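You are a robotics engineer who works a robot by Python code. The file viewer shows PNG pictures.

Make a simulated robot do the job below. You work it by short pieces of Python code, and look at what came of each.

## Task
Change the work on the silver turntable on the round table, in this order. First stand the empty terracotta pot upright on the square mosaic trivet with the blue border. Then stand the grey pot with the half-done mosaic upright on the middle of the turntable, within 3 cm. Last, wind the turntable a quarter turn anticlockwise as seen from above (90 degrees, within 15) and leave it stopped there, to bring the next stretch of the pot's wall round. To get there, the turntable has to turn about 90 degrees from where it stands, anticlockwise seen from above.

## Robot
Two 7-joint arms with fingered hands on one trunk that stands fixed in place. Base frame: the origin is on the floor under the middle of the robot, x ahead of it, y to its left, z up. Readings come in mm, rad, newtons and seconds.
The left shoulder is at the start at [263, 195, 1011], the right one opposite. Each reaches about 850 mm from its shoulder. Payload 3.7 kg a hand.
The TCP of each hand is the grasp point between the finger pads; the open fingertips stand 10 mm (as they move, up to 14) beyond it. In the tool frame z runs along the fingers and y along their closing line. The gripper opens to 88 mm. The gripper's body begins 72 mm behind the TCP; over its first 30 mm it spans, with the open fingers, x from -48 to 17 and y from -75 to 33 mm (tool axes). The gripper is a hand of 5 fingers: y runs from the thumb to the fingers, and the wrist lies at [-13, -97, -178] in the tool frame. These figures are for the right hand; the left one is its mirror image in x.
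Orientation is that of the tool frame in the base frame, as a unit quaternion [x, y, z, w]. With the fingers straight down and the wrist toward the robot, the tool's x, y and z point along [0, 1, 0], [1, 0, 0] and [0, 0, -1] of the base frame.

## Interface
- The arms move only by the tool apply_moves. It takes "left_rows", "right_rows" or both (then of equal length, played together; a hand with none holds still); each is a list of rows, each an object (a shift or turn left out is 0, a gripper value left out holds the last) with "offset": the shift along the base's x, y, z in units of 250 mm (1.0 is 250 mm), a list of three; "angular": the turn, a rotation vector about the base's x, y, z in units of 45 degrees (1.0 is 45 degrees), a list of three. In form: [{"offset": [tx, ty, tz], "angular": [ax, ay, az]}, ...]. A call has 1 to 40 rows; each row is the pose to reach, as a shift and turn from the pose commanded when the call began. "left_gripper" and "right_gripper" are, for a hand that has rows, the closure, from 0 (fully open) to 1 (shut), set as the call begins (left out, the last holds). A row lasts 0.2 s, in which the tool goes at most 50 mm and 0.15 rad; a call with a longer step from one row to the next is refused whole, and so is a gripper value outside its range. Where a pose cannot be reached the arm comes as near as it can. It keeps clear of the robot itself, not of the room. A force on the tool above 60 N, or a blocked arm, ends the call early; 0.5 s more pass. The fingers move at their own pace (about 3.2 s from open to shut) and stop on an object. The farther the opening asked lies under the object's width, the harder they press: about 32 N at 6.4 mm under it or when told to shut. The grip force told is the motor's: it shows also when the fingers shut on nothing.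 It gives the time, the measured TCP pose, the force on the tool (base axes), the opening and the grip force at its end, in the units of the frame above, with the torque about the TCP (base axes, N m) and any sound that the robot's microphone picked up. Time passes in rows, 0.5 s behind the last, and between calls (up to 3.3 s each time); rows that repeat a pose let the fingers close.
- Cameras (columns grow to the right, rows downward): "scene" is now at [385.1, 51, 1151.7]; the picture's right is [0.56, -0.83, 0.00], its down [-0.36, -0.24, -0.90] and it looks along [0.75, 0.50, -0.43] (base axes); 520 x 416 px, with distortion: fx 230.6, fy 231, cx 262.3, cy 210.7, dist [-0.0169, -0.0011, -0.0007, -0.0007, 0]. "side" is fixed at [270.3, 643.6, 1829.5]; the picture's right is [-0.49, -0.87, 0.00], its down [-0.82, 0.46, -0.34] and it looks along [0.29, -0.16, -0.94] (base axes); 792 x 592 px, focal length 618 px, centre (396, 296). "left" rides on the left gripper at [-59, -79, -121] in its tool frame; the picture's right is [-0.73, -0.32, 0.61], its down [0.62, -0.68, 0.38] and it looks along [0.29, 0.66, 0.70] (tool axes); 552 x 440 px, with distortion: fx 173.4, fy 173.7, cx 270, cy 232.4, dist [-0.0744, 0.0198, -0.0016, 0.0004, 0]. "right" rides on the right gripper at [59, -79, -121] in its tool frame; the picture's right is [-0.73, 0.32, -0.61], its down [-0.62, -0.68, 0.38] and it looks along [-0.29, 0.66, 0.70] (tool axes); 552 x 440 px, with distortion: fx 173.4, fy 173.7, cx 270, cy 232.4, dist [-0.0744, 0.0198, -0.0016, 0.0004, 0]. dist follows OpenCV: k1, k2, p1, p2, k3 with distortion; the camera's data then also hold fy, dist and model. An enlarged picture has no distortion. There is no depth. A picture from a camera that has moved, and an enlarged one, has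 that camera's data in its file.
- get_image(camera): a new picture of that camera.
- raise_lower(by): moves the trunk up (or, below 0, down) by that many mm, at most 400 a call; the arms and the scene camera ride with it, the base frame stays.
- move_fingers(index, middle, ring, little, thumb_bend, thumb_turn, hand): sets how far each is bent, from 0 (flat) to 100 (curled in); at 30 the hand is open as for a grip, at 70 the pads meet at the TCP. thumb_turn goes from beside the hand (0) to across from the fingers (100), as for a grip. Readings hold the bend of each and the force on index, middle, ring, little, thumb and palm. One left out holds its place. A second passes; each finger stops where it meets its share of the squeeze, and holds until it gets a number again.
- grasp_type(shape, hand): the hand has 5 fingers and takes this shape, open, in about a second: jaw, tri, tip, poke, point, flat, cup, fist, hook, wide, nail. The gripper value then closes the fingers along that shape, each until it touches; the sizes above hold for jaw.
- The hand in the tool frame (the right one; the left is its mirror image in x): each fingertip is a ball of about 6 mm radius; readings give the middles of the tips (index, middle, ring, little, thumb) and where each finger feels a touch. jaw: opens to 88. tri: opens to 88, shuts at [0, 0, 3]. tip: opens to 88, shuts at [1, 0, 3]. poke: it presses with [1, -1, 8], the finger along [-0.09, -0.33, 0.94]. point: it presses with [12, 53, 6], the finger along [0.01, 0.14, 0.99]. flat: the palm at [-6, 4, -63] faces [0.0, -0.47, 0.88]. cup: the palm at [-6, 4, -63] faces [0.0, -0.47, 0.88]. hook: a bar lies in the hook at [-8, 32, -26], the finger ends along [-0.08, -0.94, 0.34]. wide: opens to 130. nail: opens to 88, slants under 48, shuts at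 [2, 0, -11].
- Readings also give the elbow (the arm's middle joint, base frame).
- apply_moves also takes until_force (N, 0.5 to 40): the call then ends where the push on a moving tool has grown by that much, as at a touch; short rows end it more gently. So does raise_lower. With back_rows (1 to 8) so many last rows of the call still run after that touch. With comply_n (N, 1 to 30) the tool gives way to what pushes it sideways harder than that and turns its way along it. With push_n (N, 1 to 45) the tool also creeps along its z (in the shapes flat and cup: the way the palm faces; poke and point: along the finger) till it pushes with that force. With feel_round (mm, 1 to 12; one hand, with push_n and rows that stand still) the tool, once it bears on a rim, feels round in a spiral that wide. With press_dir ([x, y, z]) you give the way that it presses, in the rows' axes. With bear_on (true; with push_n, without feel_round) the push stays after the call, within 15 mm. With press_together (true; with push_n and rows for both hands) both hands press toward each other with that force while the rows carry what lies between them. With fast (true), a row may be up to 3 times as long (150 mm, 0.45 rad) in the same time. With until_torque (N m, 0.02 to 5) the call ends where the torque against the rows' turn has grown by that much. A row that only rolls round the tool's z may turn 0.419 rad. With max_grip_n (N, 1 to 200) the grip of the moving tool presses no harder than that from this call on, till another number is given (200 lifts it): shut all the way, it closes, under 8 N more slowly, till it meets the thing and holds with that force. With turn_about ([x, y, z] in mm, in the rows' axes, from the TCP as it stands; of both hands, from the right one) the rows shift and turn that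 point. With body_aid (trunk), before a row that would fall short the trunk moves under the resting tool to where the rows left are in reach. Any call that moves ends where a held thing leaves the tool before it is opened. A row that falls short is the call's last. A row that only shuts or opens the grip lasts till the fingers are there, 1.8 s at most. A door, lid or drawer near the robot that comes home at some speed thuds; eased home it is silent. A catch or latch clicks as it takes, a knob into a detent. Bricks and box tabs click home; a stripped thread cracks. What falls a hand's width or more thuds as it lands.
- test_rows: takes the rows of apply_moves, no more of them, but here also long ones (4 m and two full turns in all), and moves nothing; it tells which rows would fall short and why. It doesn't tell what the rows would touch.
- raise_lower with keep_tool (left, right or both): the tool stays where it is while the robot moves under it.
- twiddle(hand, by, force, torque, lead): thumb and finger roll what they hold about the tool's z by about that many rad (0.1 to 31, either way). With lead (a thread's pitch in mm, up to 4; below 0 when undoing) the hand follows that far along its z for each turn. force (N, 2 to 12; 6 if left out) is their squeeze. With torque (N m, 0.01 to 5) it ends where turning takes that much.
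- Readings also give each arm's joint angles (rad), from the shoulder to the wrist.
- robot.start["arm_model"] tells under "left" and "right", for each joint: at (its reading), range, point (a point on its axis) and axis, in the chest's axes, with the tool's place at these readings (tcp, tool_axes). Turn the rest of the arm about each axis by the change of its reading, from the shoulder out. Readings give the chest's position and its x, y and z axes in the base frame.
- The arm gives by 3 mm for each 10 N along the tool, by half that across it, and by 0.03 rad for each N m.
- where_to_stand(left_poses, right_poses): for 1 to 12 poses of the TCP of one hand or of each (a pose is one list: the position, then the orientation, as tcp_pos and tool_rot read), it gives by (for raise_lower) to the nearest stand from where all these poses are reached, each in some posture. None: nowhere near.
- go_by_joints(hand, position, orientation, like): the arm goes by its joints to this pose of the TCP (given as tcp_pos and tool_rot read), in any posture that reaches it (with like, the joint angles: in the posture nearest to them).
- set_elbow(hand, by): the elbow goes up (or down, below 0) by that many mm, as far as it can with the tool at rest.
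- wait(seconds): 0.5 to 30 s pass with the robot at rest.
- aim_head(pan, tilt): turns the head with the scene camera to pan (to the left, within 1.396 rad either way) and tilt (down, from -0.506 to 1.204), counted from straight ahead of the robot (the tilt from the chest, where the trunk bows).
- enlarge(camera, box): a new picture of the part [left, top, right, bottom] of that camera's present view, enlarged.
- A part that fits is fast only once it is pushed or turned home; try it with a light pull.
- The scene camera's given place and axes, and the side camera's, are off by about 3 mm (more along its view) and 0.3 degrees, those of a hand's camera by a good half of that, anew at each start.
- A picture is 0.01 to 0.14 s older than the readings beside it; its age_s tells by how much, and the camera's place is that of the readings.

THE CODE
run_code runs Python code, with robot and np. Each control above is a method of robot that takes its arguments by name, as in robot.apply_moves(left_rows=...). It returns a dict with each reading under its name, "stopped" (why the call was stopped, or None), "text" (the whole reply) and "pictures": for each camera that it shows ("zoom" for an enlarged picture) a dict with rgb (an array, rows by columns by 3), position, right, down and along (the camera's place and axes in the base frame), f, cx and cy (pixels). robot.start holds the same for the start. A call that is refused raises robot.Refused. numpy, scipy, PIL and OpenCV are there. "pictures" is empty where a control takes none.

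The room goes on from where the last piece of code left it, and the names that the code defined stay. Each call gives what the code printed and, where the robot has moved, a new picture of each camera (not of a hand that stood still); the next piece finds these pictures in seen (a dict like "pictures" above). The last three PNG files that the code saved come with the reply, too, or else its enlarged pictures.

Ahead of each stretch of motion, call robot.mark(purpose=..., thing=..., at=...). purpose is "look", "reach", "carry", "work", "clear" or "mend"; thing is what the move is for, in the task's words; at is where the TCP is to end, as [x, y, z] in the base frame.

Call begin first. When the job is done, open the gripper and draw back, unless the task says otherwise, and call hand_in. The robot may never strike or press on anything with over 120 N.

Request:
begin()

```text
The code runs in /workdir/runs/start0.
t: 0.0
left_tcp_pos: [370.9, 453.0, 1076.5]
left_tool_rot: [0.707, 0.707, 0.0, 0.0]
left_contact_force: [0.9, 0.0, 0.1]
left_wrist_torque: [-0.01, 0.0, -0.02]
left_grip_width: 87.8
left_finger_force: 0.1
left_shape: jaw
left_bend: [30.0, 30.0, 30.0, 30.0, 30.0, 97.0]
left_finger forces: [0.0, 0.0, 0.0, 0.0, 0.1, 0.0]
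left_fingertips: [[-5.2, 49.4, 2.7], [8.6, 49.8, 3.1], [23.5, 50.1, 0.4], [35.9, 47.7, -15.9], [-0.3, -50.0, 1.4]]
left_joint angles: [-0.311, 1.127, 2.346, 2.126, 1.988, -2.011, 0.241]
left_elbow: [144.7, 505.7, 975.6]
right_tcp_pos: [559.8, 69.3, 1084.9]
right_tool_rot: [0.707, 0.707, -0.001, 0.0]
right_contact_force: [0.7, 0.8, -0.1]
right_wrist_torque: [0.0, 0.0, 0.02]
right_grip_width: 87.7
right_finger_force: 0.0
right_shape: jaw
right_bend: [30.0, 30.0, 30.0, 30.0, 30.0, 97.0]
right_finger forces: [0.1, 0.0, 0.0, 0.1, 0.1, 0.0]
right_fingertips: [[4.8, 49.1, 2.1], [-8.9, 50.2, 3.3], [-22.9, 50.4, -0.1], [-35.8, 47.9, -15.8], [-0.3, -50.1, 0.7]]
right_joint angles: [2.847, 0.166, -1.138, 1.955, -1.6, 2.011, -1.4]
right_elbow: [556.4, -221.9, 1170.9]
trunk travel left (down, up): [-43.0, 373.0]
chest position: [248.7, -0.4, 1025.2]
chest axes: [[0.6835, 0.0, -0.73], [0.0, 1.0, 0.0], [0.73, 0.0, 0.6835]]
head pan, tilt: [0.588, 0.445]
at 0 s; pictures: scene, right, left, side
```

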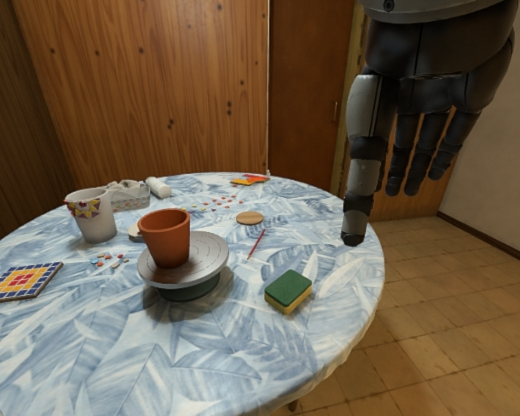

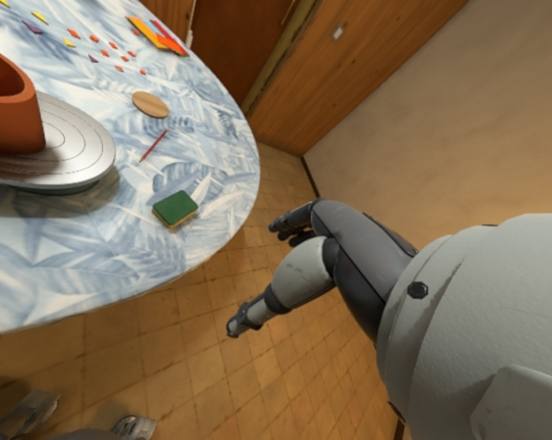

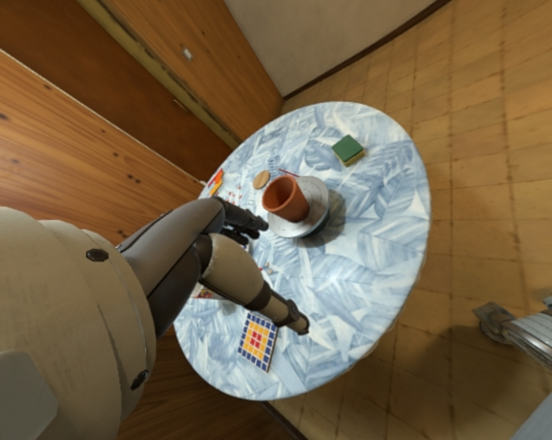

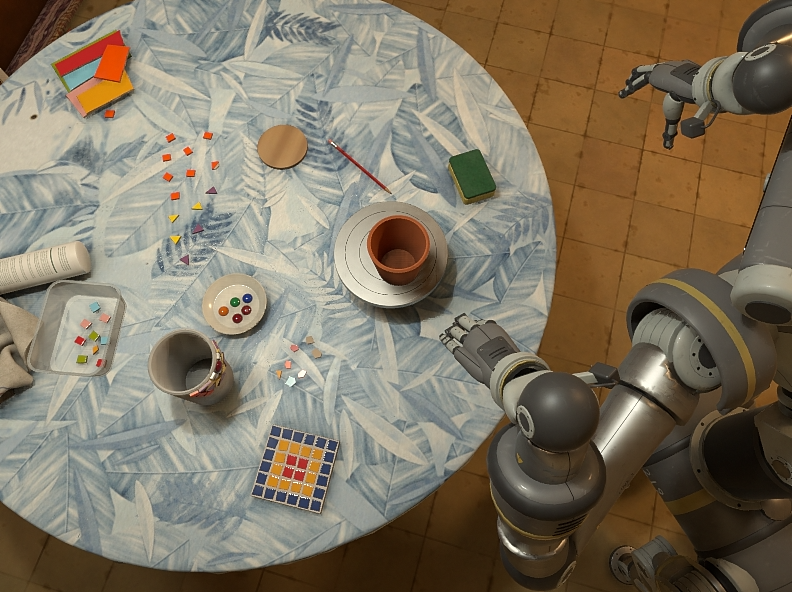

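```python
import json
print(robot.start.keys())
for k,v in robot.start['pictures'].items():
    print(k,{a:(b if a!='rgb' else b.shape) for a,b in v.items()})
print(robot.start['arm_model'])
from PIL import Image
Z={}
def zoom(cam,box,name):
    r=robot.enlarge(camera=cam,box=box)
    p=r['pictures']['zoom']
    Z[name]=p
    Image.fromarray(p['rgb']).save(name+'.png')
    print(name,{a:(b if a!='rgb' else b.shape) for a,b in p.items()})
    return p
zoom('side',[320,180,470,330],'s_tt')
zoom('side',[125,300,275,430],'s_grey')
zoom('scene',[120,190,250,315],'h_tt')
```

```text
dict_keys(['stopped', 'text', 't', 'left_tcp_pos', 'left_tool_rot', 'left_contact_force', 'left_wrist_torque', 'left_grip_width', 'left_finger_force', 'left_shape', 'left_bend', 'left_finger forces', 'left_fingertips', 'left_joint angles', 'left_elbow', 'right_tcp_pos', 'right_tool_rot', 'right_contact_force', 'right_wrist_torque', 'right_grip_width', 'right_finger_force', 'right_shape', 'right_bend', 'right_finger forces', 'right_fingertips', 'right_joint angles', 'right_elbow', 'trunk travel left (down, up)', 'chest position', 'chest axes', 'head pan, tilt', 'pictures', 'arm_model'])
scene {'position': array([ 385.1,   51. , 1151.7]), 'right': array([ 0.555 , -0.8319,  0.    ]), 'down': array([-0.3585, -0.2392, -0.9024]), 'along': array([ 0.7507,  0.5008, -0.4309]), 'f': 230.6, 'cx': 262.3, 'cy': 210.7, 'fy': 231.0, 'dist': array([-0.0169, -0.0011, -0.0007, -0.0007,  0.    ]), 'model': 'radial', 'age_s': 0.043, 'rgb': (416, 520, 3)}
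right {'position': array([ 480.9,  126.6, 1205.3]), 'right': array([ 0.3218, -0.7263,  0.6075]), 'down': array([-0.6817, -0.623 , -0.3836]), 'along': array([ 0.6571, -0.2907, -0.6956]), 'f': 173.4, 'cx': 270.0, 'cy': 232.4, 'fy': 173.7, 'dist': array([-0.0744,  0.0198, -0.0016,  0.0004,  0.    ]), 'model': 'radial', 'age_s': 0.032, 'rgb': (440, 552, 3)}
left {'position': array([ 291.5,  396.4, 1196.4]), 'right': array([-0.3237, -0.7256, -0.6072]), 'down': array([-0.6809,  0.6242, -0.383 ]), 'along': array([ 0.6569,  0.2895, -0.6961]), 'f': 173.4, 'cx': 270.0, 'cy': 232.4, 'fy': 173.7, 'dist': array([-0.0744,  0.0198, -0.0016,  0.0004,  0.    ]), 'model': 'radial', 'age_s': 0.041, 'rgb': (440, 552, 3)}
side {'position': array([ 270.3,  643.6, 1829.5]), 'right': array([-0.4893, -0.8721,  0.    ]), 'down': array([-0.8213,  0.4607, -0.3366]), 'along': array([ 0.2935, -0.1647, -0.9417]), 'f': 617.7, 'cx': 396.0, 'cy': 296.0, 'age_s': 0.099, 'rgb': (592, 792, 3)}
{'left': {'at': [-0.31119, 1.12713, 2.34607, 2.12581, 1.98758, -2.0101, 0.24016], 'range': [[-1.15192, 2.96706], [-0.40143, 2.56563], [-2.56563, 2.56563], [0.03491, 2.51327], [-2.86234, 2.86234], [-2.00713, 2.00713], [-3.00197, 3.00197]], 'point': [[20.0, 125.0, 0.0], [20.0, 195.0, 0.0], [6.9, 285.2, -40.8], [-37.8, 504.8, -111.1], [-80.9, 511.5, -18.1], [-149.7, 466.5, 174.0], [-95.0, 466.5, 168.1]], 'axis': [[0.0, -1.0, 0.0], [0.952, 0.0, -0.3062], [0.1314, -0.9032, 0.4087], [0.8735, 0.3005, 0.3832], [0.3292, 0.2153, -0.9194], [-0.0255, -0.9713, -0.2366], [-0.9943, 0.0001, 0.1065]], 'slides': [False, False, False, False, False, False, False], 'tcp': [46.3, 453.9, 123.1], 'tool_axes': [[0.0001, 1.0, 0.0001], [0.6835, -0.0002, 0.73], [0.73, 0.0, -0.6835]]}, 'right': {'at': [2.84681, 0.16581, -1.13813, 1.95564, -1.59994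, 2.00992, -1.39906], 'range': [[-1.15192, 2.96706], [-0.40143, 2.56563], [-2.56563, 2.56563], [0.03491, 2.51327], [-2.86234, 2.86234], [-2.00713, 2.00713], [-3.00197, 3.00197]], 'point': [[20.0, -125.0, 0.0], [20.0, -195.0, 0.0], [48.6, -211.5, 94.2], [104.6, -223.1, 322.0], [65.4, -129.9, 340.6], [-26.3, 56.4, 317.9], [28.3, 56.4, 312.1]], 'axis': [[0.0, -1.0, 0.0], [0.9569, 0.0, -0.2905], [0.2865, -0.1651, 0.9437], [-0.8888, -0.4136, 0.1975], [-0.4391, 0.8919, -0.1085], [-0.1052, -0.171, -0.9796], [0.9943, -0.0001, -0.1068]], 'slides': [False, False, False, False, False, False, False], 'tcp': [169.7, 69.0, 267.1], 'tool_axes': [[0.0001, 1.0, 0.0], [0.6837, -0.0001, 0.7298], [0.7298, -0.0001, -0.6837]]}}
s_tt {'position': array([ 270.3,  643.6, 1829.5]), 'right': array([-0.4893, -0.8721,  0.    ]), 'down': array([-0.8213,  0.4607, -0.3366]), 'along': array([ 0.2935, -0.1647, -0.9417]), 'f': 2437.9, 'cx': 399.9, 'cy': 457.8, 'age_s': 0.099, 'rgb': (592, 792, 3)}
s_grey {'position': array([ 270.3,  643.6, 1829.5]), 'right': array([-0.4893, -0.8721,  0.    ]), 'down': array([-0.8213,  0.4607, -0.3366]), 'along': array([ 0.2935, -0.1647, -0.9417]), 'f': 2813.0, 'cx': 1288.6, 'cy': -18.2, 'age_s': 0.099, 'rgb': (592, 792, 3)}
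h_tt {'position': array([ 385.1,   51. , 1151.7]), 'right': array([ 0.555 , -0.8319,  0.    ]), 'down': array([-0.3585, -0.2392, -0.9024]), 'along': array([ 0.7507,  0.5008, -0.4309]), 'f': 763.8, 'cx': 518.1, 'cy': 68.6, 'age_s': 0.043, 'rgb': (417, 520, 3)}
at 0 s; pictures: s_tt.png, s_grey.png, h_tt.png
```

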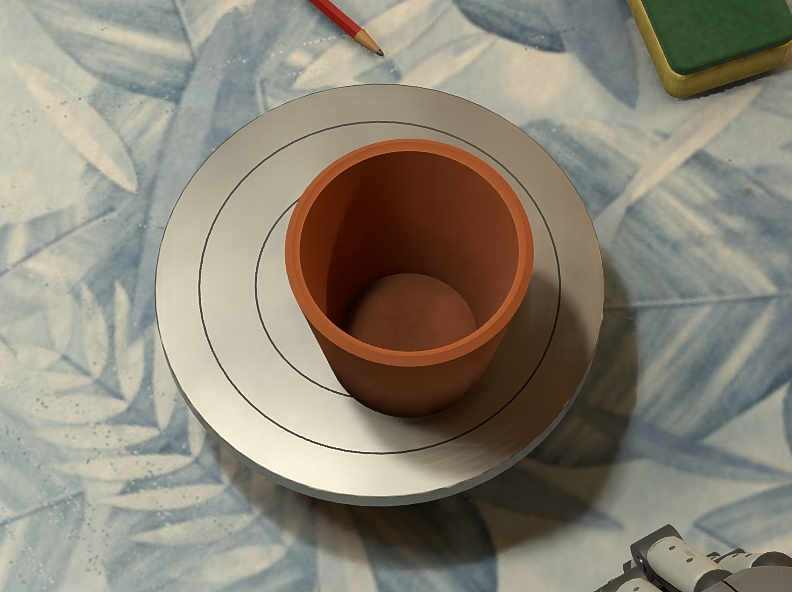

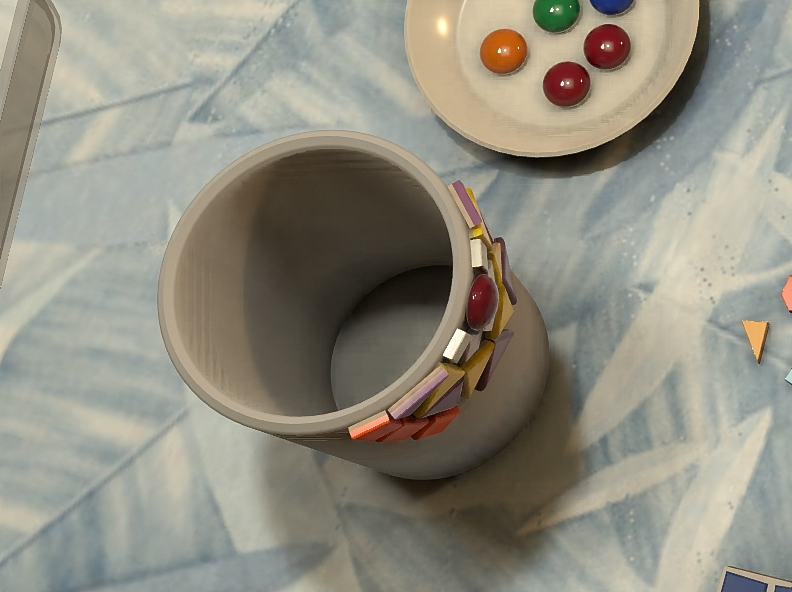

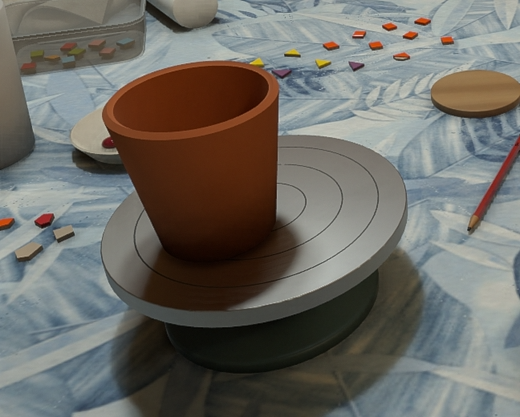

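```python
zoom('scene',[50,175,140,255],'h_grey')
zoom('scene',[0,245,80,310],'h_triv')
zoom('side',[240,415,350,525],'s_triv')
```

```text
h_grey {'position': array([ 385.1,   51. , 1151.7]), 'right': array([ 0.555 , -0.8319,  0.    ]), 'down': array([-0.3585, -0.2392, -0.9024]), 'along': array([ 0.7507,  0.5008, -0.4309]), 'f': 1187.5, 'cx': 1130.5, 'cy': 185.3, 'age_s': 0.043, 'rgb': (417, 520, 3)}
h_triv {'position': array([ 385.1,   51. , 1151.7]), 'right': array([ 0.555 , -0.8319,  0.    ]), 'down': array([-0.3585, -0.2392, -0.9024]), 'along': array([ 0.7507,  0.5008, -0.4309]), 'f': 1404.4, 'cx': 1641.4, 'cy': -208.6, 'age_s': 0.043, 'rgb': (417, 520, 3)}
s_triv {'position': array([ 270.3,  643.6, 1829.5]), 'right': array([-0.4893, -0.8721,  0.    ]), 'down': array([-0.8213,  0.4607, -0.3366]), 'along': array([ 0.2935, -0.1647, -0.9417]), 'f': 3324.4, 'cx': 939.6, 'cy': -640.4, 'age_s': 0.099, 'rgb': (592, 792, 3)}
at 0 s; pictures: h_grey.png, h_triv.png, s_triv.png
```

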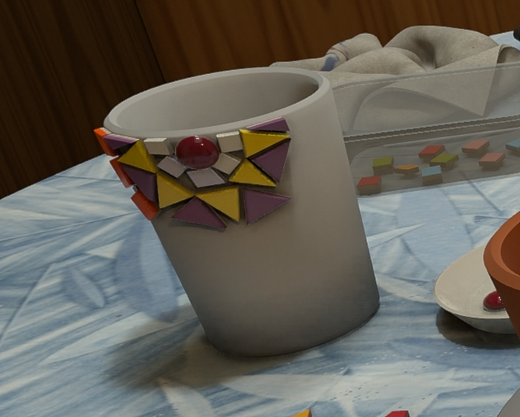

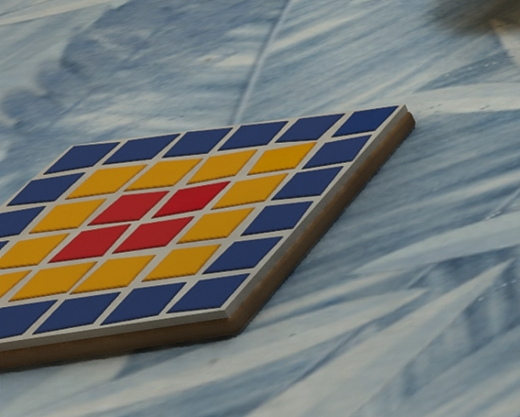

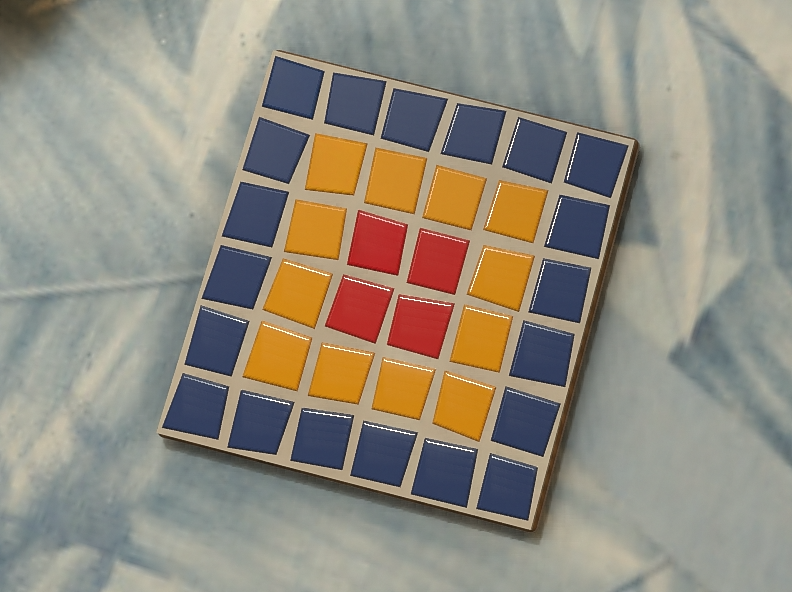

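```python
import cv2
from scipy.optimize import least_squares
from scipy.spatial.transform import Rotation as Rot
def ray(p,u,v):
    fy=p.get('fy',p['f'])
    if 'dist' in p and p.get('dist') is not None:
        K=np.array([[p['f'],0,p['cx']],[0,fy,p['cy']],[0,0,1.]])
        xy=cv2.undistortPointsIter(np.array([[[u,v]]],float),K,np.array(p['dist']),None,None,(3,100,1e-9))[0,0]
    else: xy=[(u-p['cx'])/p['f'],(v-p['cy'])/fy]
    d=xy[0]*p['right']+xy[1]*p['down']+p['along']
    return np.array(p['position']),d/np.linalg.norm(d)
def proj(p,X):
    X=np.atleast_2d(X)-p['position']
    c=np.stack([X@p['right'],X@p['down'],X@p['along']],1)
    fy=p.get('fy',p['f'])
    K=np.array([[p['f'],0,p['cx']],[0,fy,p['cy']],[0,0,1.]])
    d=np.array(p['dist']) if p.get('dist') is not None else np.zeros(5)
    return cv2.projectPoints(c.reshape(-1,1,3),np.zeros(3),np.zeros(3),K,d)[0].reshape(-1,2)
def onz(p,u,v,z):
    o,d=ray(p,u,v); return o+d*(z-o[2])/d[2]
def tri(obs):
    A=np.zeros((3,3));b=np.zeros(3);rs=[]
    for p,u,v in obs:
        o,d=ray(p,u,v);M=np.eye(3)-np.outer(d,d);A+=M;b+=M@o;rs.append((o,M))
    X=np.linalg.solve(A,b)
    return X,[round(float(np.linalg.norm(M@(X-o))),1) for o,M in rs]
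def fitcircle(obs,x0):
    def res(x):
        r=[]
        for p,pts in obs:
            th=np.linspace(0,2*np.pi,2000)
            C=np.stack([x[0]+x[3]*np.cos(th),x[1]+x[3]*np.sin(th),np.full_like(th,x[2])],1)
            uv=proj(p,C)
            sc=np.linalg.norm(x[:3]-p['position'])/p['f']
            for q in pts:
                d=np.linalg.norm(uv-q,axis=1);i=d.argmin()
                t=uv[(i+1)%2000]-uv[i-1];t/=np.linalg.norm(t)+1e-9
                e=q-uv[i]
                r.append((e[0]*t[1]-e[1]*t[0])*sc)
        return np.array(r)
    s=least_squares(res,x0,diff_step=1e-4)
    return s.x.round(1),np.abs(s.fun).max().round(2)
np.set_printoptions(suppress=True,precision=3)
print('triv',tri([(Z['s_triv'],276,51),(Z['h_triv'],405,105)]),tri([(Z['s_triv'],635,141),(Z['h_triv'],226,316)]))
print('pencil tip',tri([(Z['s_tt'],383,56),(Z['h_tt'],469,232)]))
print('gem',tri([(Z['s_grey'],484,301),(Z['h_grey'],197,153)]))
tt=fitcircle([(Z['s_tt'],np.array([[155,288],[380,84],[604,290],[380,497],[221,145],[540,147],[215,430]],float)),
  (Z['h_tt'],np.array([[101,248],[407,192],[220,311],[310,136],[330,281],[380,155],[140,298]],float))],np.array([580,470,800,100.]))
print('tt',tt)
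terra=fitcircle([(Z['s_tt'],np.array([[285,252],[410,139],[534,252],[410,366]],float)),
  (Z['h_tt'],np.array([[102,115],[279,83],[205,61],[160,139],[230,124]],float))],np.array([560,470,900,50.]))
print('terra rim',terra)
grey=fitcircle([(Z['s_grey'],np.array([[158,295],[330,130],[290,436],[205,185],[200,398],[430,168]],float)),
  (Z['h_grey'],np.array([[104,122],[330,82],[240,69],[150,90],[290,68]],float))],np.array([660,800,880,50.]))
print('grey rim',grey)
```

```text
triv (array([496.558, 753.212, 775.881]), [3.2, 3.2]) (array([416.99 , 667.746, 773.34 ]), [3.6, 3.6])
pencil tip (array([786.22 , 363.488, 764.153]), [3.6, 3.6])
gem (array([589.984, 774.001, 899.483]), [3.1, 3.1])
tt (array([650.8, 438.8, 838. ,  99.8]), np.float64(4.26))
terra rim (array([619.8, 442.4, 938. ,  50.2]), np.float64(3.75))
grey rim (array([621.1, 818.1, 910. ,  52.6]), np.float64(2.96))
at 0 s; pictures: none, as the robot has not moved
```

```python
zoom('left',[250,160,350,255],'l_tt')
zoom('left',[215,300,305,385],'l_triv')
zoom('right',[0,45,180,205],'r_tt')
```

```text
l_tt {'position': array([ 291.5,  396.4, 1196.4]), 'right': array([-0.324, -0.726, -0.607]), 'down': array([-0.681,  0.624, -0.383]), 'along': array([ 0.657,  0.289, -0.696]), 'f': 791.6, 'cx': 135.0, 'cy': 337.7, 'age_s': 0.041, 'rgb': (443, 552, 3)}
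l_triv {'position': array([ 291.5,  396.4, 1196.4]), 'right': array([-0.324, -0.726, -0.607]), 'down': array([-0.681,  0.624, -0.383]), 'along': array([ 0.657,  0.289, -0.696]), 'f': 821.4, 'cx': 326.8, 'cy': -324.2, 'age_s': 0.041, 'rgb': (443, 552, 3)}
r_tt {'position': array([ 480.9,  126.6, 1205.3]), 'right': array([ 0.322, -0.726,  0.608]), 'down': array([-0.682, -0.623, -0.384]), 'along': array([ 0.657, -0.291, -0.696]), 'f': 447.1, 'cx': 763.2, 'cy': 514.5, 'age_s': 0.032, 'rgb': (443, 552, 3)}
at 0 s; pictures: l_tt.png, l_triv.png, r_tt.png
```

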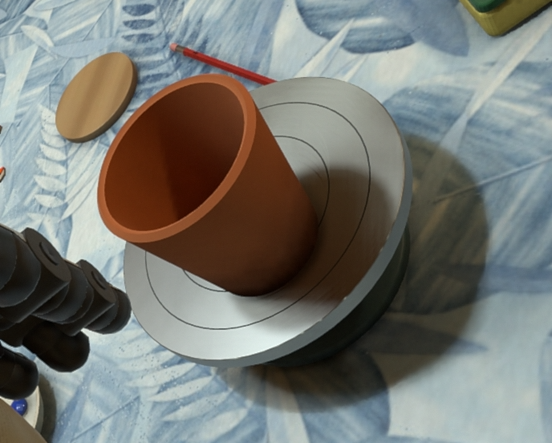

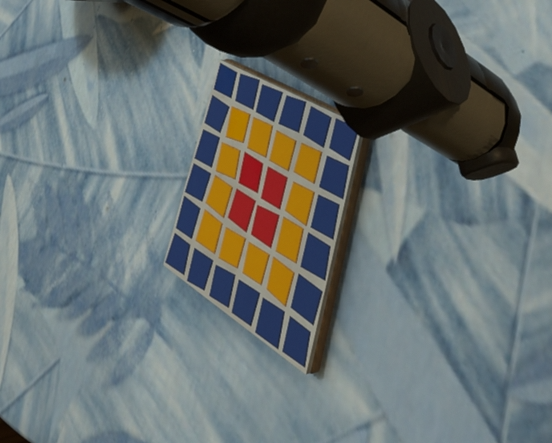

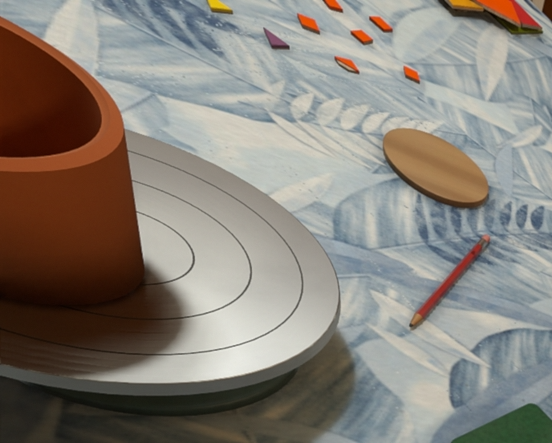

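```python
S0=robot.start['pictures']
Z['s_full']=S0['side'];Z['h_full']=S0['scene'];Z['l_full']=S0['left'];Z['r_full']=S0['right']
pts={
'A':[('s_triv',276,51),('h_triv',405,105),('l_triv',220,61)],
'B':[('s_triv',635,141),('h_triv',226,316)],
'C':[('s_triv',531,530),('l_triv',307,373)],
'D':[('s_triv',159,434),('l_triv',164,264)],
'M':[('s_triv',399,285),('l_triv',257,203),('h_triv',141,221)],
'pen':[('s_tt',383,56),('h_tt',469,232),('r_tt',410,329)],
'gem':[('s_grey',484,301),('h_grey',197,153)],
'ptri':[('h_tt',356,65.5),('r_tt',275,40),('s_full',211.3,191)],
}
circ={
'tt':([('s_tt',[[155,288],[380,84],[604,290],[380,497],[221,145],[540,147]]),
  ('h_tt',[[101,248],[407,192],[220,311],[310,136],[330,281],[380,155]]),
  ('l_tt',[[318,77],[404,165],[220,360],[124,270],[350,295],[380,103]]),
  ('r_tt',[[339,295],[130,383],[230,175],[290,353]])],[650,439,838,100]),
'terra':([('s_tt',[[285,252],[410,139],[534,252],[410,366]]),
  ('h_tt',[[102,115],[279,83],[205,61],[160,139]]),
  ('l_tt',[[97,195],[213,74],[257,115],[138,243]]),
  ('r_tt',[[124,130],[30,171]])],[620,442,938,50]),
'grey':([('s_grey',[[158,295],[330,130],[290,436],[205,185],[200,398]]),
  ('h_grey',[[104,122],[330,82],[240,69],[290,68]])],[621,818,910,52]),
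}
cams=['s','h','l','r'];sig={'s':(3,0.3),'h':(3,0.3),'l':(1.8,0.18),'r':(1.8,0.18)}
def adj(p,c):
    q=dict(p);R=Rot.from_rotvec(np.radians(c[3:])).as_matrix()
    q['position']=p['position']+c[:3]
    for k in('right','down','along'):q[k]=R@p[k]
    return q
def circres(p,x,P):
    th=np.linspace(0,2*np.pi,720,endpoint=False)
    C=np.stack([x[0]+x[3]*np.cos(th),x[1]+x[3]*np.sin(th),np.full_like(th,x[2])],1)
    uv=proj(p,C);sc=np.linalg.norm(x[:3]-p['position'])/p['f'];r=[]
    for q in np.array(P,float):
        i=np.linalg.norm(uv-q,axis=1).argmin()
        t=uv[(i+1)%720]-uv[i-1];t/=np.linalg.norm(t);e=q-uv[i]
        r.append((e[0]*t[1]-e[1]*t[0])*sc)
    return r
pk=list(pts);ck=list(circ)
x0=np.concatenate([np.zeros(24)]+[tri([(Z[n],u,v) for n,u,v in pts[k]])[0] for k in pk]+[np.array(circ[k][1],float) for k in ck])
def res(dx):
    x=x0+dx
    cc={c:x[6*i:6*i+6] for i,c in enumerate(cams)};r=[]
    for c in cams: r+=list(cc[c][:3]/sig[c][0])+list(cc[c][3:]/sig[c][1])
    o=24
    for k in pk:
        X=x[o:o+3];o+=3
        for n,u,v in pts[k]:
            p=adj(Z[n],cc[n[0]]);sc=np.linalg.norm(X-p['position'])/p['f']
            r+=list((proj(p,X)[0]-[u,v])*sc/0.7)
    for k in ck:
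        X=x[o:o+4];o+=4
        for n,P in circ[k][0]:
            r+=list(np.array(circres(adj(Z[n],cc[n[0]]),X,P))/0.7)
    return np.array(r)
def jac(dx):
    f0=res(dx);return np.stack([(res(dx+np.eye(len(dx))[i]*1e-2)-f0)/1e-2 for i in range(len(dx))],1)
s=least_squares(res,np.zeros(len(x0)),jac=jac,loss='soft_l1',max_nfev=25)
x=x0+s.x
CC={c:x[6*i:6*i+6] for i,c in enumerate(cams)}
print(CC);o=24
sd=np.sqrt(np.diag(np.linalg.inv(s.jac.T@s.jac)))
for k in pk: print(k,x[o:o+3],sd[o:o+3]);o+=3
for k in ck: print(k,x[o:o+4],sd[o:o+4]);o+=4
print(np.round(s.fun,1))
```

```text
{'s': array([-0.814,  0.253, -0.197,  0.027,  0.343, -0.138]), 'h': array([-0.258, -0.472, -1.649,  0.132, -0.141,  0.119]), 'l': array([ 0.089, -0.704,  0.289,  0.037,  0.04 , -0.067]), 'r': array([ 0.29 ,  0.802,  0.31 ,  0.03 , -0.106,  0.028])}
A [492.561 753.301 775.706] [1.951 2.726 3.052]
B [412.969 668.321 772.513] [1.777 2.454 2.953]
C [328.118 748.534 772.702] [1.827 2.706 3.263]
D [407.69  833.686 774.04 ] [1.962 3.043 3.247]
M [409.799 751.341 775.717] [1.863 2.702 3.019]
pen [779.154 362.524 766.244] [2.758 1.885 3.32 ]
gem [585.728 773.43  899.664] [2.079 2.696 2.63 ]
ptri [955.884 663.905 768.183] [3.662 2.817 3.482]
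tt [646.531 438.593 838.827  98.811] [2.01  1.769 2.561 0.481]
terra [616.067 441.443 937.543  49.81 ] [1.768 1.68  2.045 0.297]
grey [617.355 818.08  910.126  51.881] [2.203 2.876 2.714 0.346]
[-0.3  0.1 -0.1  0.1  1.1 -0.5 -0.1 -0.2 -0.5  0.4 -0.5  0.4  0.  -0.4
  0.2  0.2  0.2 -0.4  0.2  0.4  0.2  0.2 -0.6  0.2  0.   0.2 -0.   0.1
 -0.1 -0.3  0.4  0.8  0.3 -0.3 -0.3 -0.6  0.2  0.4 -0.2 -0.8  0.1  0.5
  0.1  0.9 -0.4 -2.  -0.2  0.3  0.2  0.3  0.3  0.5  0.1 -0.7  0.3  1.
  0.4 -0.4 -0.4 -0.4 -0.1  0.3 -0.1 -0.3 -0.4 -0.3 -0.5 -0.4 -0.1  0.1
  0.  -1.  -0.4  0.5  1.6  0.4 -0.5  0.8  0.3 -0.1 -0.2 -0.1 -0.9 -0.3
  2.1  7.3  0.3  0.7 -0.1  0.   0.2  0.  -1.5 -0.4 -0.   0.5 -0.3 -0.1
 -0.2  0.3  0.2 -0.  -0.9 -0.2  0.1  0.3 -0.  -0.9  0.6]
at 0 s; pictures: none, as the robot has not moved
```

```python
def A(n): return adj(Z[n],CC[n[0]])
def circle(c,r,n=120):
    th=np.linspace(0,2*np.pi,n);return np.stack([c[0]+r*np.cos(th),c[1]+r*np.sin(th),np.full(n,c[2])],1)
def overlay(p,curves,name,sc=1):
    im=np.ascontiguousarray(p['rgb']).copy()
    if sc!=1: im=cv2.resize(im,None,fx=sc,fy=sc,interpolation=cv2.INTER_CUBIC)
    for C in curves:
        uv=(proj(p,C)+0.5)*sc-0.5
        for q in uv:
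            if np.all(np.abs(q)<5000): cv2.circle(im,(int(round(q[0])),int(round(q[1]))),1,(0,255,0),-1)
    Image.fromarray(im).save(name+'.png')
def fitc(obs,x0):
    f=lambda x:np.concatenate([circres(A(n),x,P) for n,P in obs])
    j=lambda x:np.stack([(f(x+np.eye(4)[i]*.05)-f(x))/.05 for i in range(4)],1)
    s=least_squares(f,np.array(x0,float),jac=j);return s.x,s.fun
print('grey base',fitc([('s_grey',[[549,360],[420,480],[510,440],[535,305]]),('h_grey',[[260,356],[380,305],[330,342],[215,347]])],[617,818,765,43]))
print('terra base',fitc([('s_tt',[[410,417],[365,403],[455,402]]),('h_tt',[[205,261],[250,252],[275,230],[170,254]]),('l_tt',[[250,296],[295,274],[314,235]])],[616,441,838,35]))
print('grey inner',fitc([('s_grey',[[178,295],[330,148],[295,416],[453,260]]),('h_grey',[[118,120],[318,85],[240,73],[200,127]])],[617,818,910,45]))
print('terra inner',fitc([('s_tt',[[299,252],[410,151],[519,252],[410,352]]),('h_tt',[[113,112],[269,85],[205,66],[160,131]])],[616,441,938,45]))
overlay(A('h_tt'),[circle([646.5,438.6,838.8],98.8),circle([646.5,438.6,826],98.8),circle([646.5,438.6,764],75),circle([616,441.4,838.8],36),circle([616,441.4,937.5],49.8)],'o1',2)
overlay(A('h_grey'),[circle([617.4,818,910],51.9),circle([617.4,818,764],43)],'o2',2)
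for n,(u,v) in dict(dish=(235,304),tray=(78,328),sponge=(472,177),tiles=(297,362),cork=(283,147),bottle=(80,260)).items(): print(n,onz(A('s_full'),u,v,770))
E=np.array([onz(A('s_full'),u,v,764) for u,v in [(556,240),(530,130),(440,33),(540,350),(430,495),(330,553),(200,572),(60,543)]])
sE=least_squares(lambda x:np.hypot(E[:,0]-x[0],E[:,1]-x[1])-x[2],[700,700,550]);print(sE.x,sE.fun)
```

```text
grey base (array([618.398, 818.877, 766.622,  43.594]), array([-0.446, -0.177,  0.748,  0.037,  0.647,  0.258, -0.802, -0.27 ]))
terra base (array([617.872, 441.715, 840.383,  35.723]), array([-0.91 ,  0.82 , -0.914,  0.329, -1.317, -0.299, -1.083,  0.472,
        0.873,  2.109]))
grey inner (array([617.159, 817.684, 910.227,  45.768]), array([ 0.277,  0.293, -0.121,  0.176, -0.138, -0.459,  0.079,  0.418]))
terra inner (array([616.014, 441.618, 938.234,  43.777]), array([-0.112,  0.092, -0.2  , -0.23 ,  0.048, -0.123,  0.476,  0.549]))
dish [721.686 719.836 770.   ]
tray [817.684 982.323 770.   ]
sponge [733.747 208.636 770.   ]
tiles [570.579 669.894 770.   ]
cork [975.271 500.064 770.   ]
bottle [941.079 934.125 770.   ]
[866.344 650.777 607.306] [-2.232  3.826 -2.089  1.153 -1.663  2.003 -2.919  1.921]
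at 0 s; pictures: o1.png, o2.png
```

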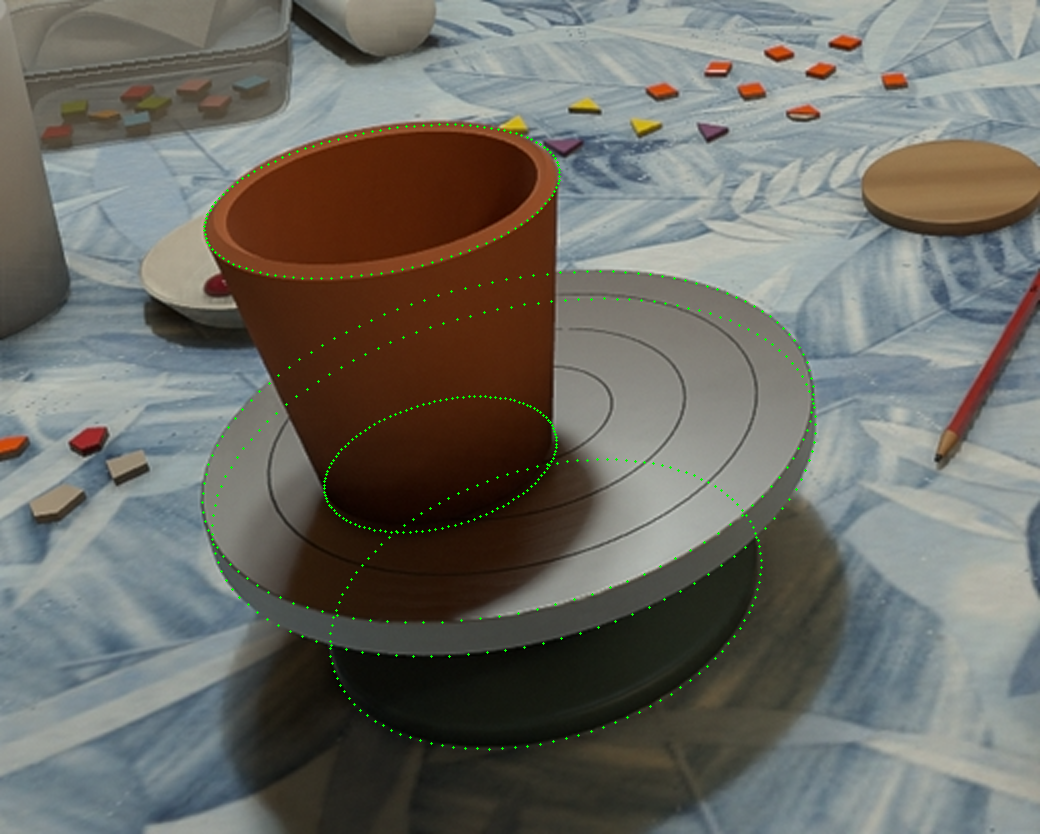

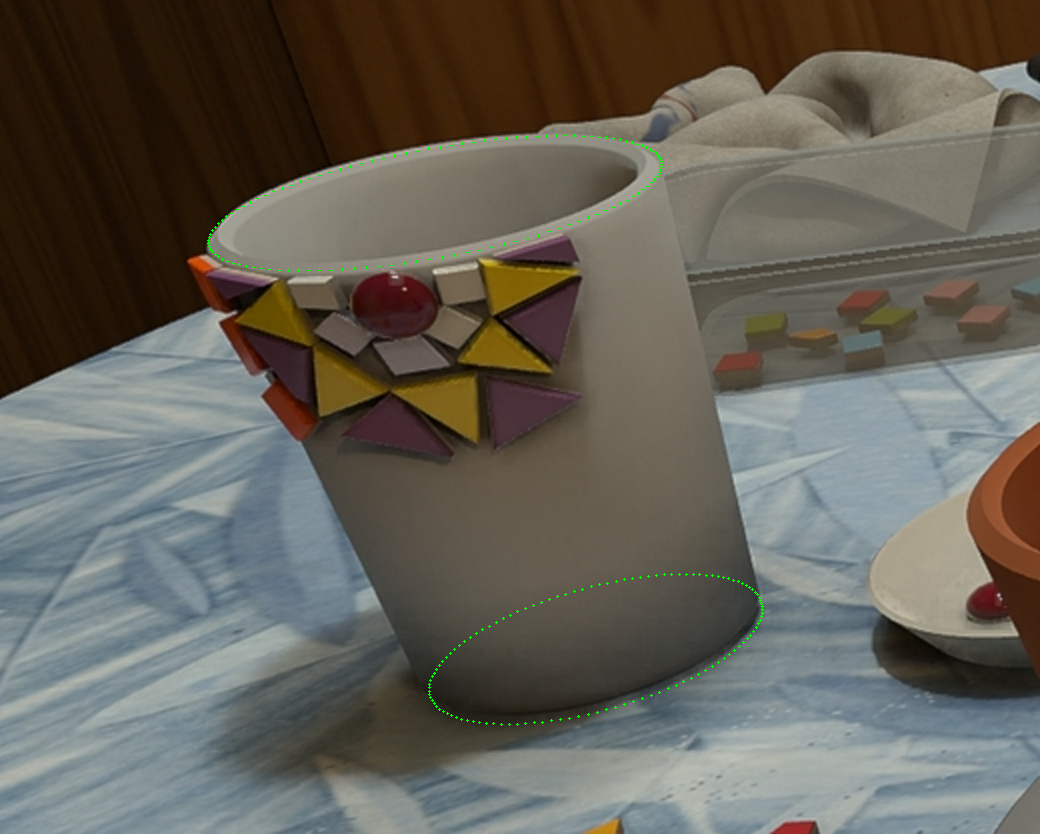

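```python
zoom('side',[605,35,765,160],'s_rhand')
zoom('scene',[325,0,520,260],'h_rhand')
zoom('side',[330,196,455,314],'s_tt0')
# mosaic extent on grey pot
for u,v in [(458,182),(484,301),(350,432)]:
    P=onz(A('s_grey'),u,v,905);d=P[:2]-[617.4,818];print(np.degrees(np.arctan2(d[1],d[0])),np.hypot(*d))
import inspect
print([m for m in dir(robot) if not m.startswith('_')])
```

```text
s_rhand {'position': array([ 270.3,  643.6, 1829.5]), 'right': array([-0.489, -0.872,  0.   ]), 'down': array([-0.821,  0.461, -0.337]), 'along': array([ 0.293, -0.165, -0.942]), 'f': 2925.5, 'cx': -972.7, 'cy': 1236.1, 'age_s': 0.099, 'rgb': (592, 792, 3)}
h_rhand {'position': array([ 385.1,   51. , 1151.7]), 'right': array([ 0.555, -0.832,  0.   ]), 'down': array([-0.358, -0.239, -0.902]), 'along': array([ 0.751,  0.501, -0.431]), 'f': 355.7, 'cx': 93.7, 'cy': 338.8, 'age_s': 0.043, 'rgb': (417, 520, 3)}
s_tt0 {'position': array([ 270.3,  643.6, 1829.5]), 'right': array([-0.489, -0.872,  0.   ]), 'down': array([-0.821,  0.461, -0.337]), 'along': array([ 0.293, -0.165, -0.942]), 'f': 3099.0, 'cx': 413.6, 'cy': 501.7, 'age_s': 0.099, 'rgb': (592, 792, 3)}
-80.34920966692788 55.425737271126934
-125.80857559656641 56.0942820713883
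168.03108820272007 52.669397224961024
['Refused', 'start']
at 0 s; pictures: s_rhand.png, h_rhand.png, s_tt0.png
```

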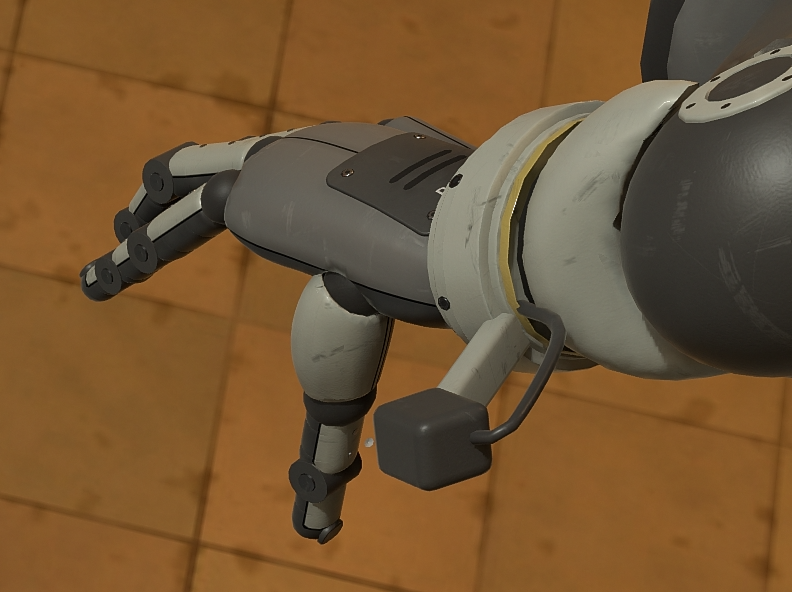

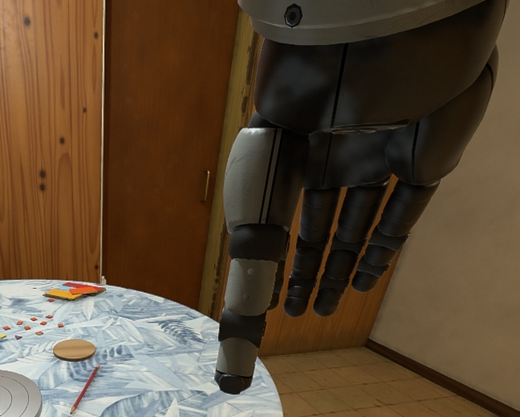

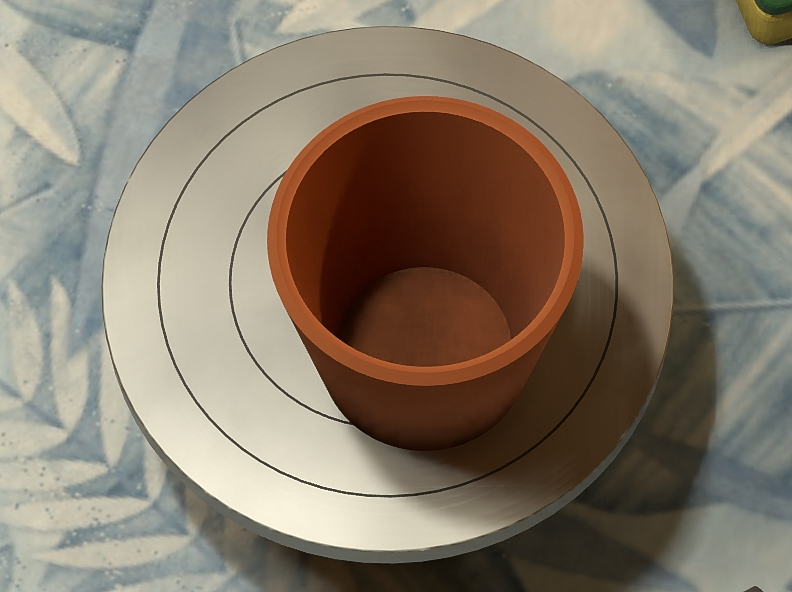

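```python
st=robot.start
Rr=Rot.from_quat(st['right_tool_rot']).as_matrix();pr=np.array(st['right_tcp_pos'])
def ontool(p,u,v,R,t,xx):
    o,d=ray(p,u,v);o=R.T@(o-t);d=R.T@d;return o+d*(xx-o[0])/d[0]
for n,(u,v,xx) in dict(itip=(95,283,5),idip=(110,278,13),ipip=(142,254,15),imcp=(218,200,10),ttip=(312,525,0),tip_=(307,482,9),tmcp=(338,405,0),tcmc=(352,300,0)).items():
    print(n,ontool(A('s_rhand'),u,v,Rr,pr,xx))
R0=np.array([[0,1,0],[1,0,0],[0,0,-1.]]).T
def ori(psi,pitch=0,roll=0):
    # psi: heading of tool y; pitch>0: fingers point forward (along heading)
    return Rot.from_euler('z',psi,degrees=True).as_matrix()@Rot.from_euler('y',-pitch,degrees=True).as_matrix()@Rot.from_euler('x',roll,degrees=True).as_matrix()@R0
AM=st['arm_model']
def fk(hand,q,rd=st):
    m=AM[hand];R=np.eye(3);t=np.zeros(3);P=[]
    for i in range(7):
        a=np.array(m['axis'][i]);p=np.array(m['point'][i])
        P.append(R@p+t)
        Ri=Rot.from_rotvec(a/np.linalg.norm(a)*(q[i]-m['at'][i])).as_matrix()
        t=R@(p-Ri@p)+t;R=R@Ri
    Cx=np.array(rd['chest axes']).T;cp=np.array(rd['chest position'])
    return Cx@(R@np.array(m['tcp'])+t)+cp,Cx@R@np.array(m['tool_axes']).T,np.array([Cx@p+cp for p in P])
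print(fk('left',st['left_joint angles']))
print(fk('right',st['right_joint angles']))
CMD={h:(np.array(st[h+'_tcp_pos']),R0.copy()) for h in('left','right')}
def rowsof(hand,poses):
    p0,Rr0=CMD[hand]
    return [dict(offset=[float(a) for a in (np.array(p)-p0)/250],angular=[float(a) for a in Rot.from_matrix(R@Rr0.T).as_rotvec()/(np.pi/4)]) for p,R in poses]
way=[([616,441,1000],ori(45)),([616,441,912],ori(45)),([600,450,970],ori(45)),([410,751,930],ori(70)),([410,751,850],ori(70)),([420,751,970],ori(75)),([617,818,970],ori(118)),([617,818,885],ori(118)),([617,818,1000],ori(118)),([646,439,1000],ori(92)),([646,439,958],ori(92)),([646,439,1030],ori(92))]
print(robot.test_rows(left_rows=rowsof('left',way))['text'])
```

```text
itip [ 5.   47.67  5.77]
idip [ 13.     39.163 -11.394]
ipip [ 15.     32.414 -31.314]
imcp [ 10.     22.367 -62.901]
ttip [  0.    -53.908   6.037]
tip_ [  9.    -48.525 -15.816]
tmcp [  0.    -38.625 -34.656]
tcmc [  0.    -24.028 -65.246]
(array([ 370.01 ,  453.433, 1075.424]), array([[-0.   ,  1.   , -0.001],
       [ 1.   ,  0.   , -0.   ],
       [-0.   , -0.001, -1.   ]]), array([[ 262.37 ,  124.6  , 1010.6  ],
       [ 262.37 ,  194.6  , 1010.6  ],
       [ 223.625,  284.794,  992.264],
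       [ 141.733,  504.385,  976.816],
       [ 180.157,  511.078, 1071.848],
       [ 273.354,  466.066, 1253.375],
       [ 306.395,  466.062, 1209.382]]))
(array([ 559.852,   68.336, 1084.088]), array([[ 0.001,  1.   , -0.   ],
       [ 1.   , -0.001, -0.001],
       [-0.001, -0.   , -1.   ]]), array([[ 262.37 , -125.4  , 1010.6  ],
       [ 262.37 , -195.4  , 1010.6  ],
       [ 350.673, -211.919, 1054.123],
       [ 555.217, -223.565, 1168.985],
       [ 542.062, -130.377, 1210.361],
       [ 462.931,   55.946, 1261.883],
       [ 496.024,   55.889, 1218.067]]))
left hand would fall short: row 7, 8, 9 (row 7: the arm is stretched; short by 28.0 mm and 0.105 rad; another posture of the arm reaches the last pose; with body_aid the robot looks for a place from which the rows are in reach)
left fingertips at the last pose, as now bent (base frame): [[649.0, 489.0, 1028.0], [635.0, 490.0, 1027.0], [621.0, 489.0, 1030.0], [608.0, 487.0, 1046.0], [647.0, 390.0, 1029.0]]
at 0 s; pictures: scene, side
```

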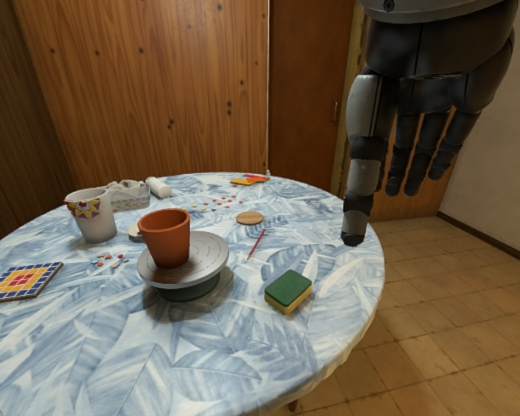

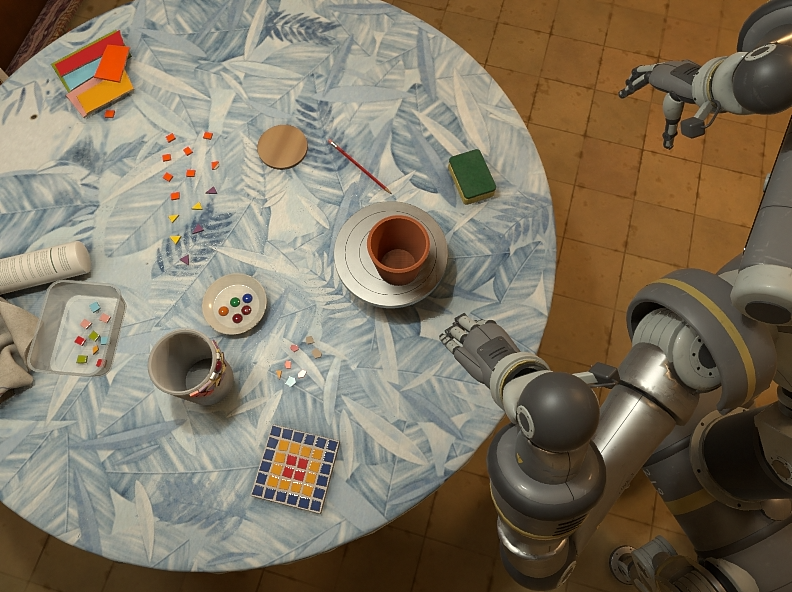

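```python
zoom('right',[215,185,345,345],'r_fing')
zoom('left',[195,185,285,260],'l_fing')
zoom('side',[430,300,540,400],'s_lhand')
```

```text
r_fing {'position': array([ 480.9,  126.6, 1205.3]), 'right': array([ 0.322, -0.726,  0.608]), 'down': array([-0.682, -0.623, -0.384]), 'along': array([ 0.657, -0.291, -0.696]), 'f': 463.4, 'cx': 247.7, 'cy': 128.5, 'age_s': 0.032, 'rgb': (443, 552, 3)}
l_fing {'position': array([ 291.5,  396.4, 1196.4]), 'right': array([-0.324, -0.726, -0.607]), 'down': array([-0.681,  0.624, -0.383]), 'along': array([ 0.657,  0.289, -0.696]), 'f': 1008.5, 'cx': 454.3, 'cy': 279.8, 'age_s': 0.041, 'rgb': (443, 552, 3)}
s_lhand {'position': array([ 270.3,  643.6, 1829.5]), 'right': array([-0.489, -0.872,  0.   ]), 'down': array([-0.821,  0.461, -0.337]), 'along': array([ 0.293, -0.165, -0.942]), 'f': 3656.8, 'cx': -130.9, 'cy': -23.7, 'age_s': 0.099, 'rgb': (592, 792, 3)}
at 0 s; pictures: r_fing.png, l_fing.png, s_lhand.png
```

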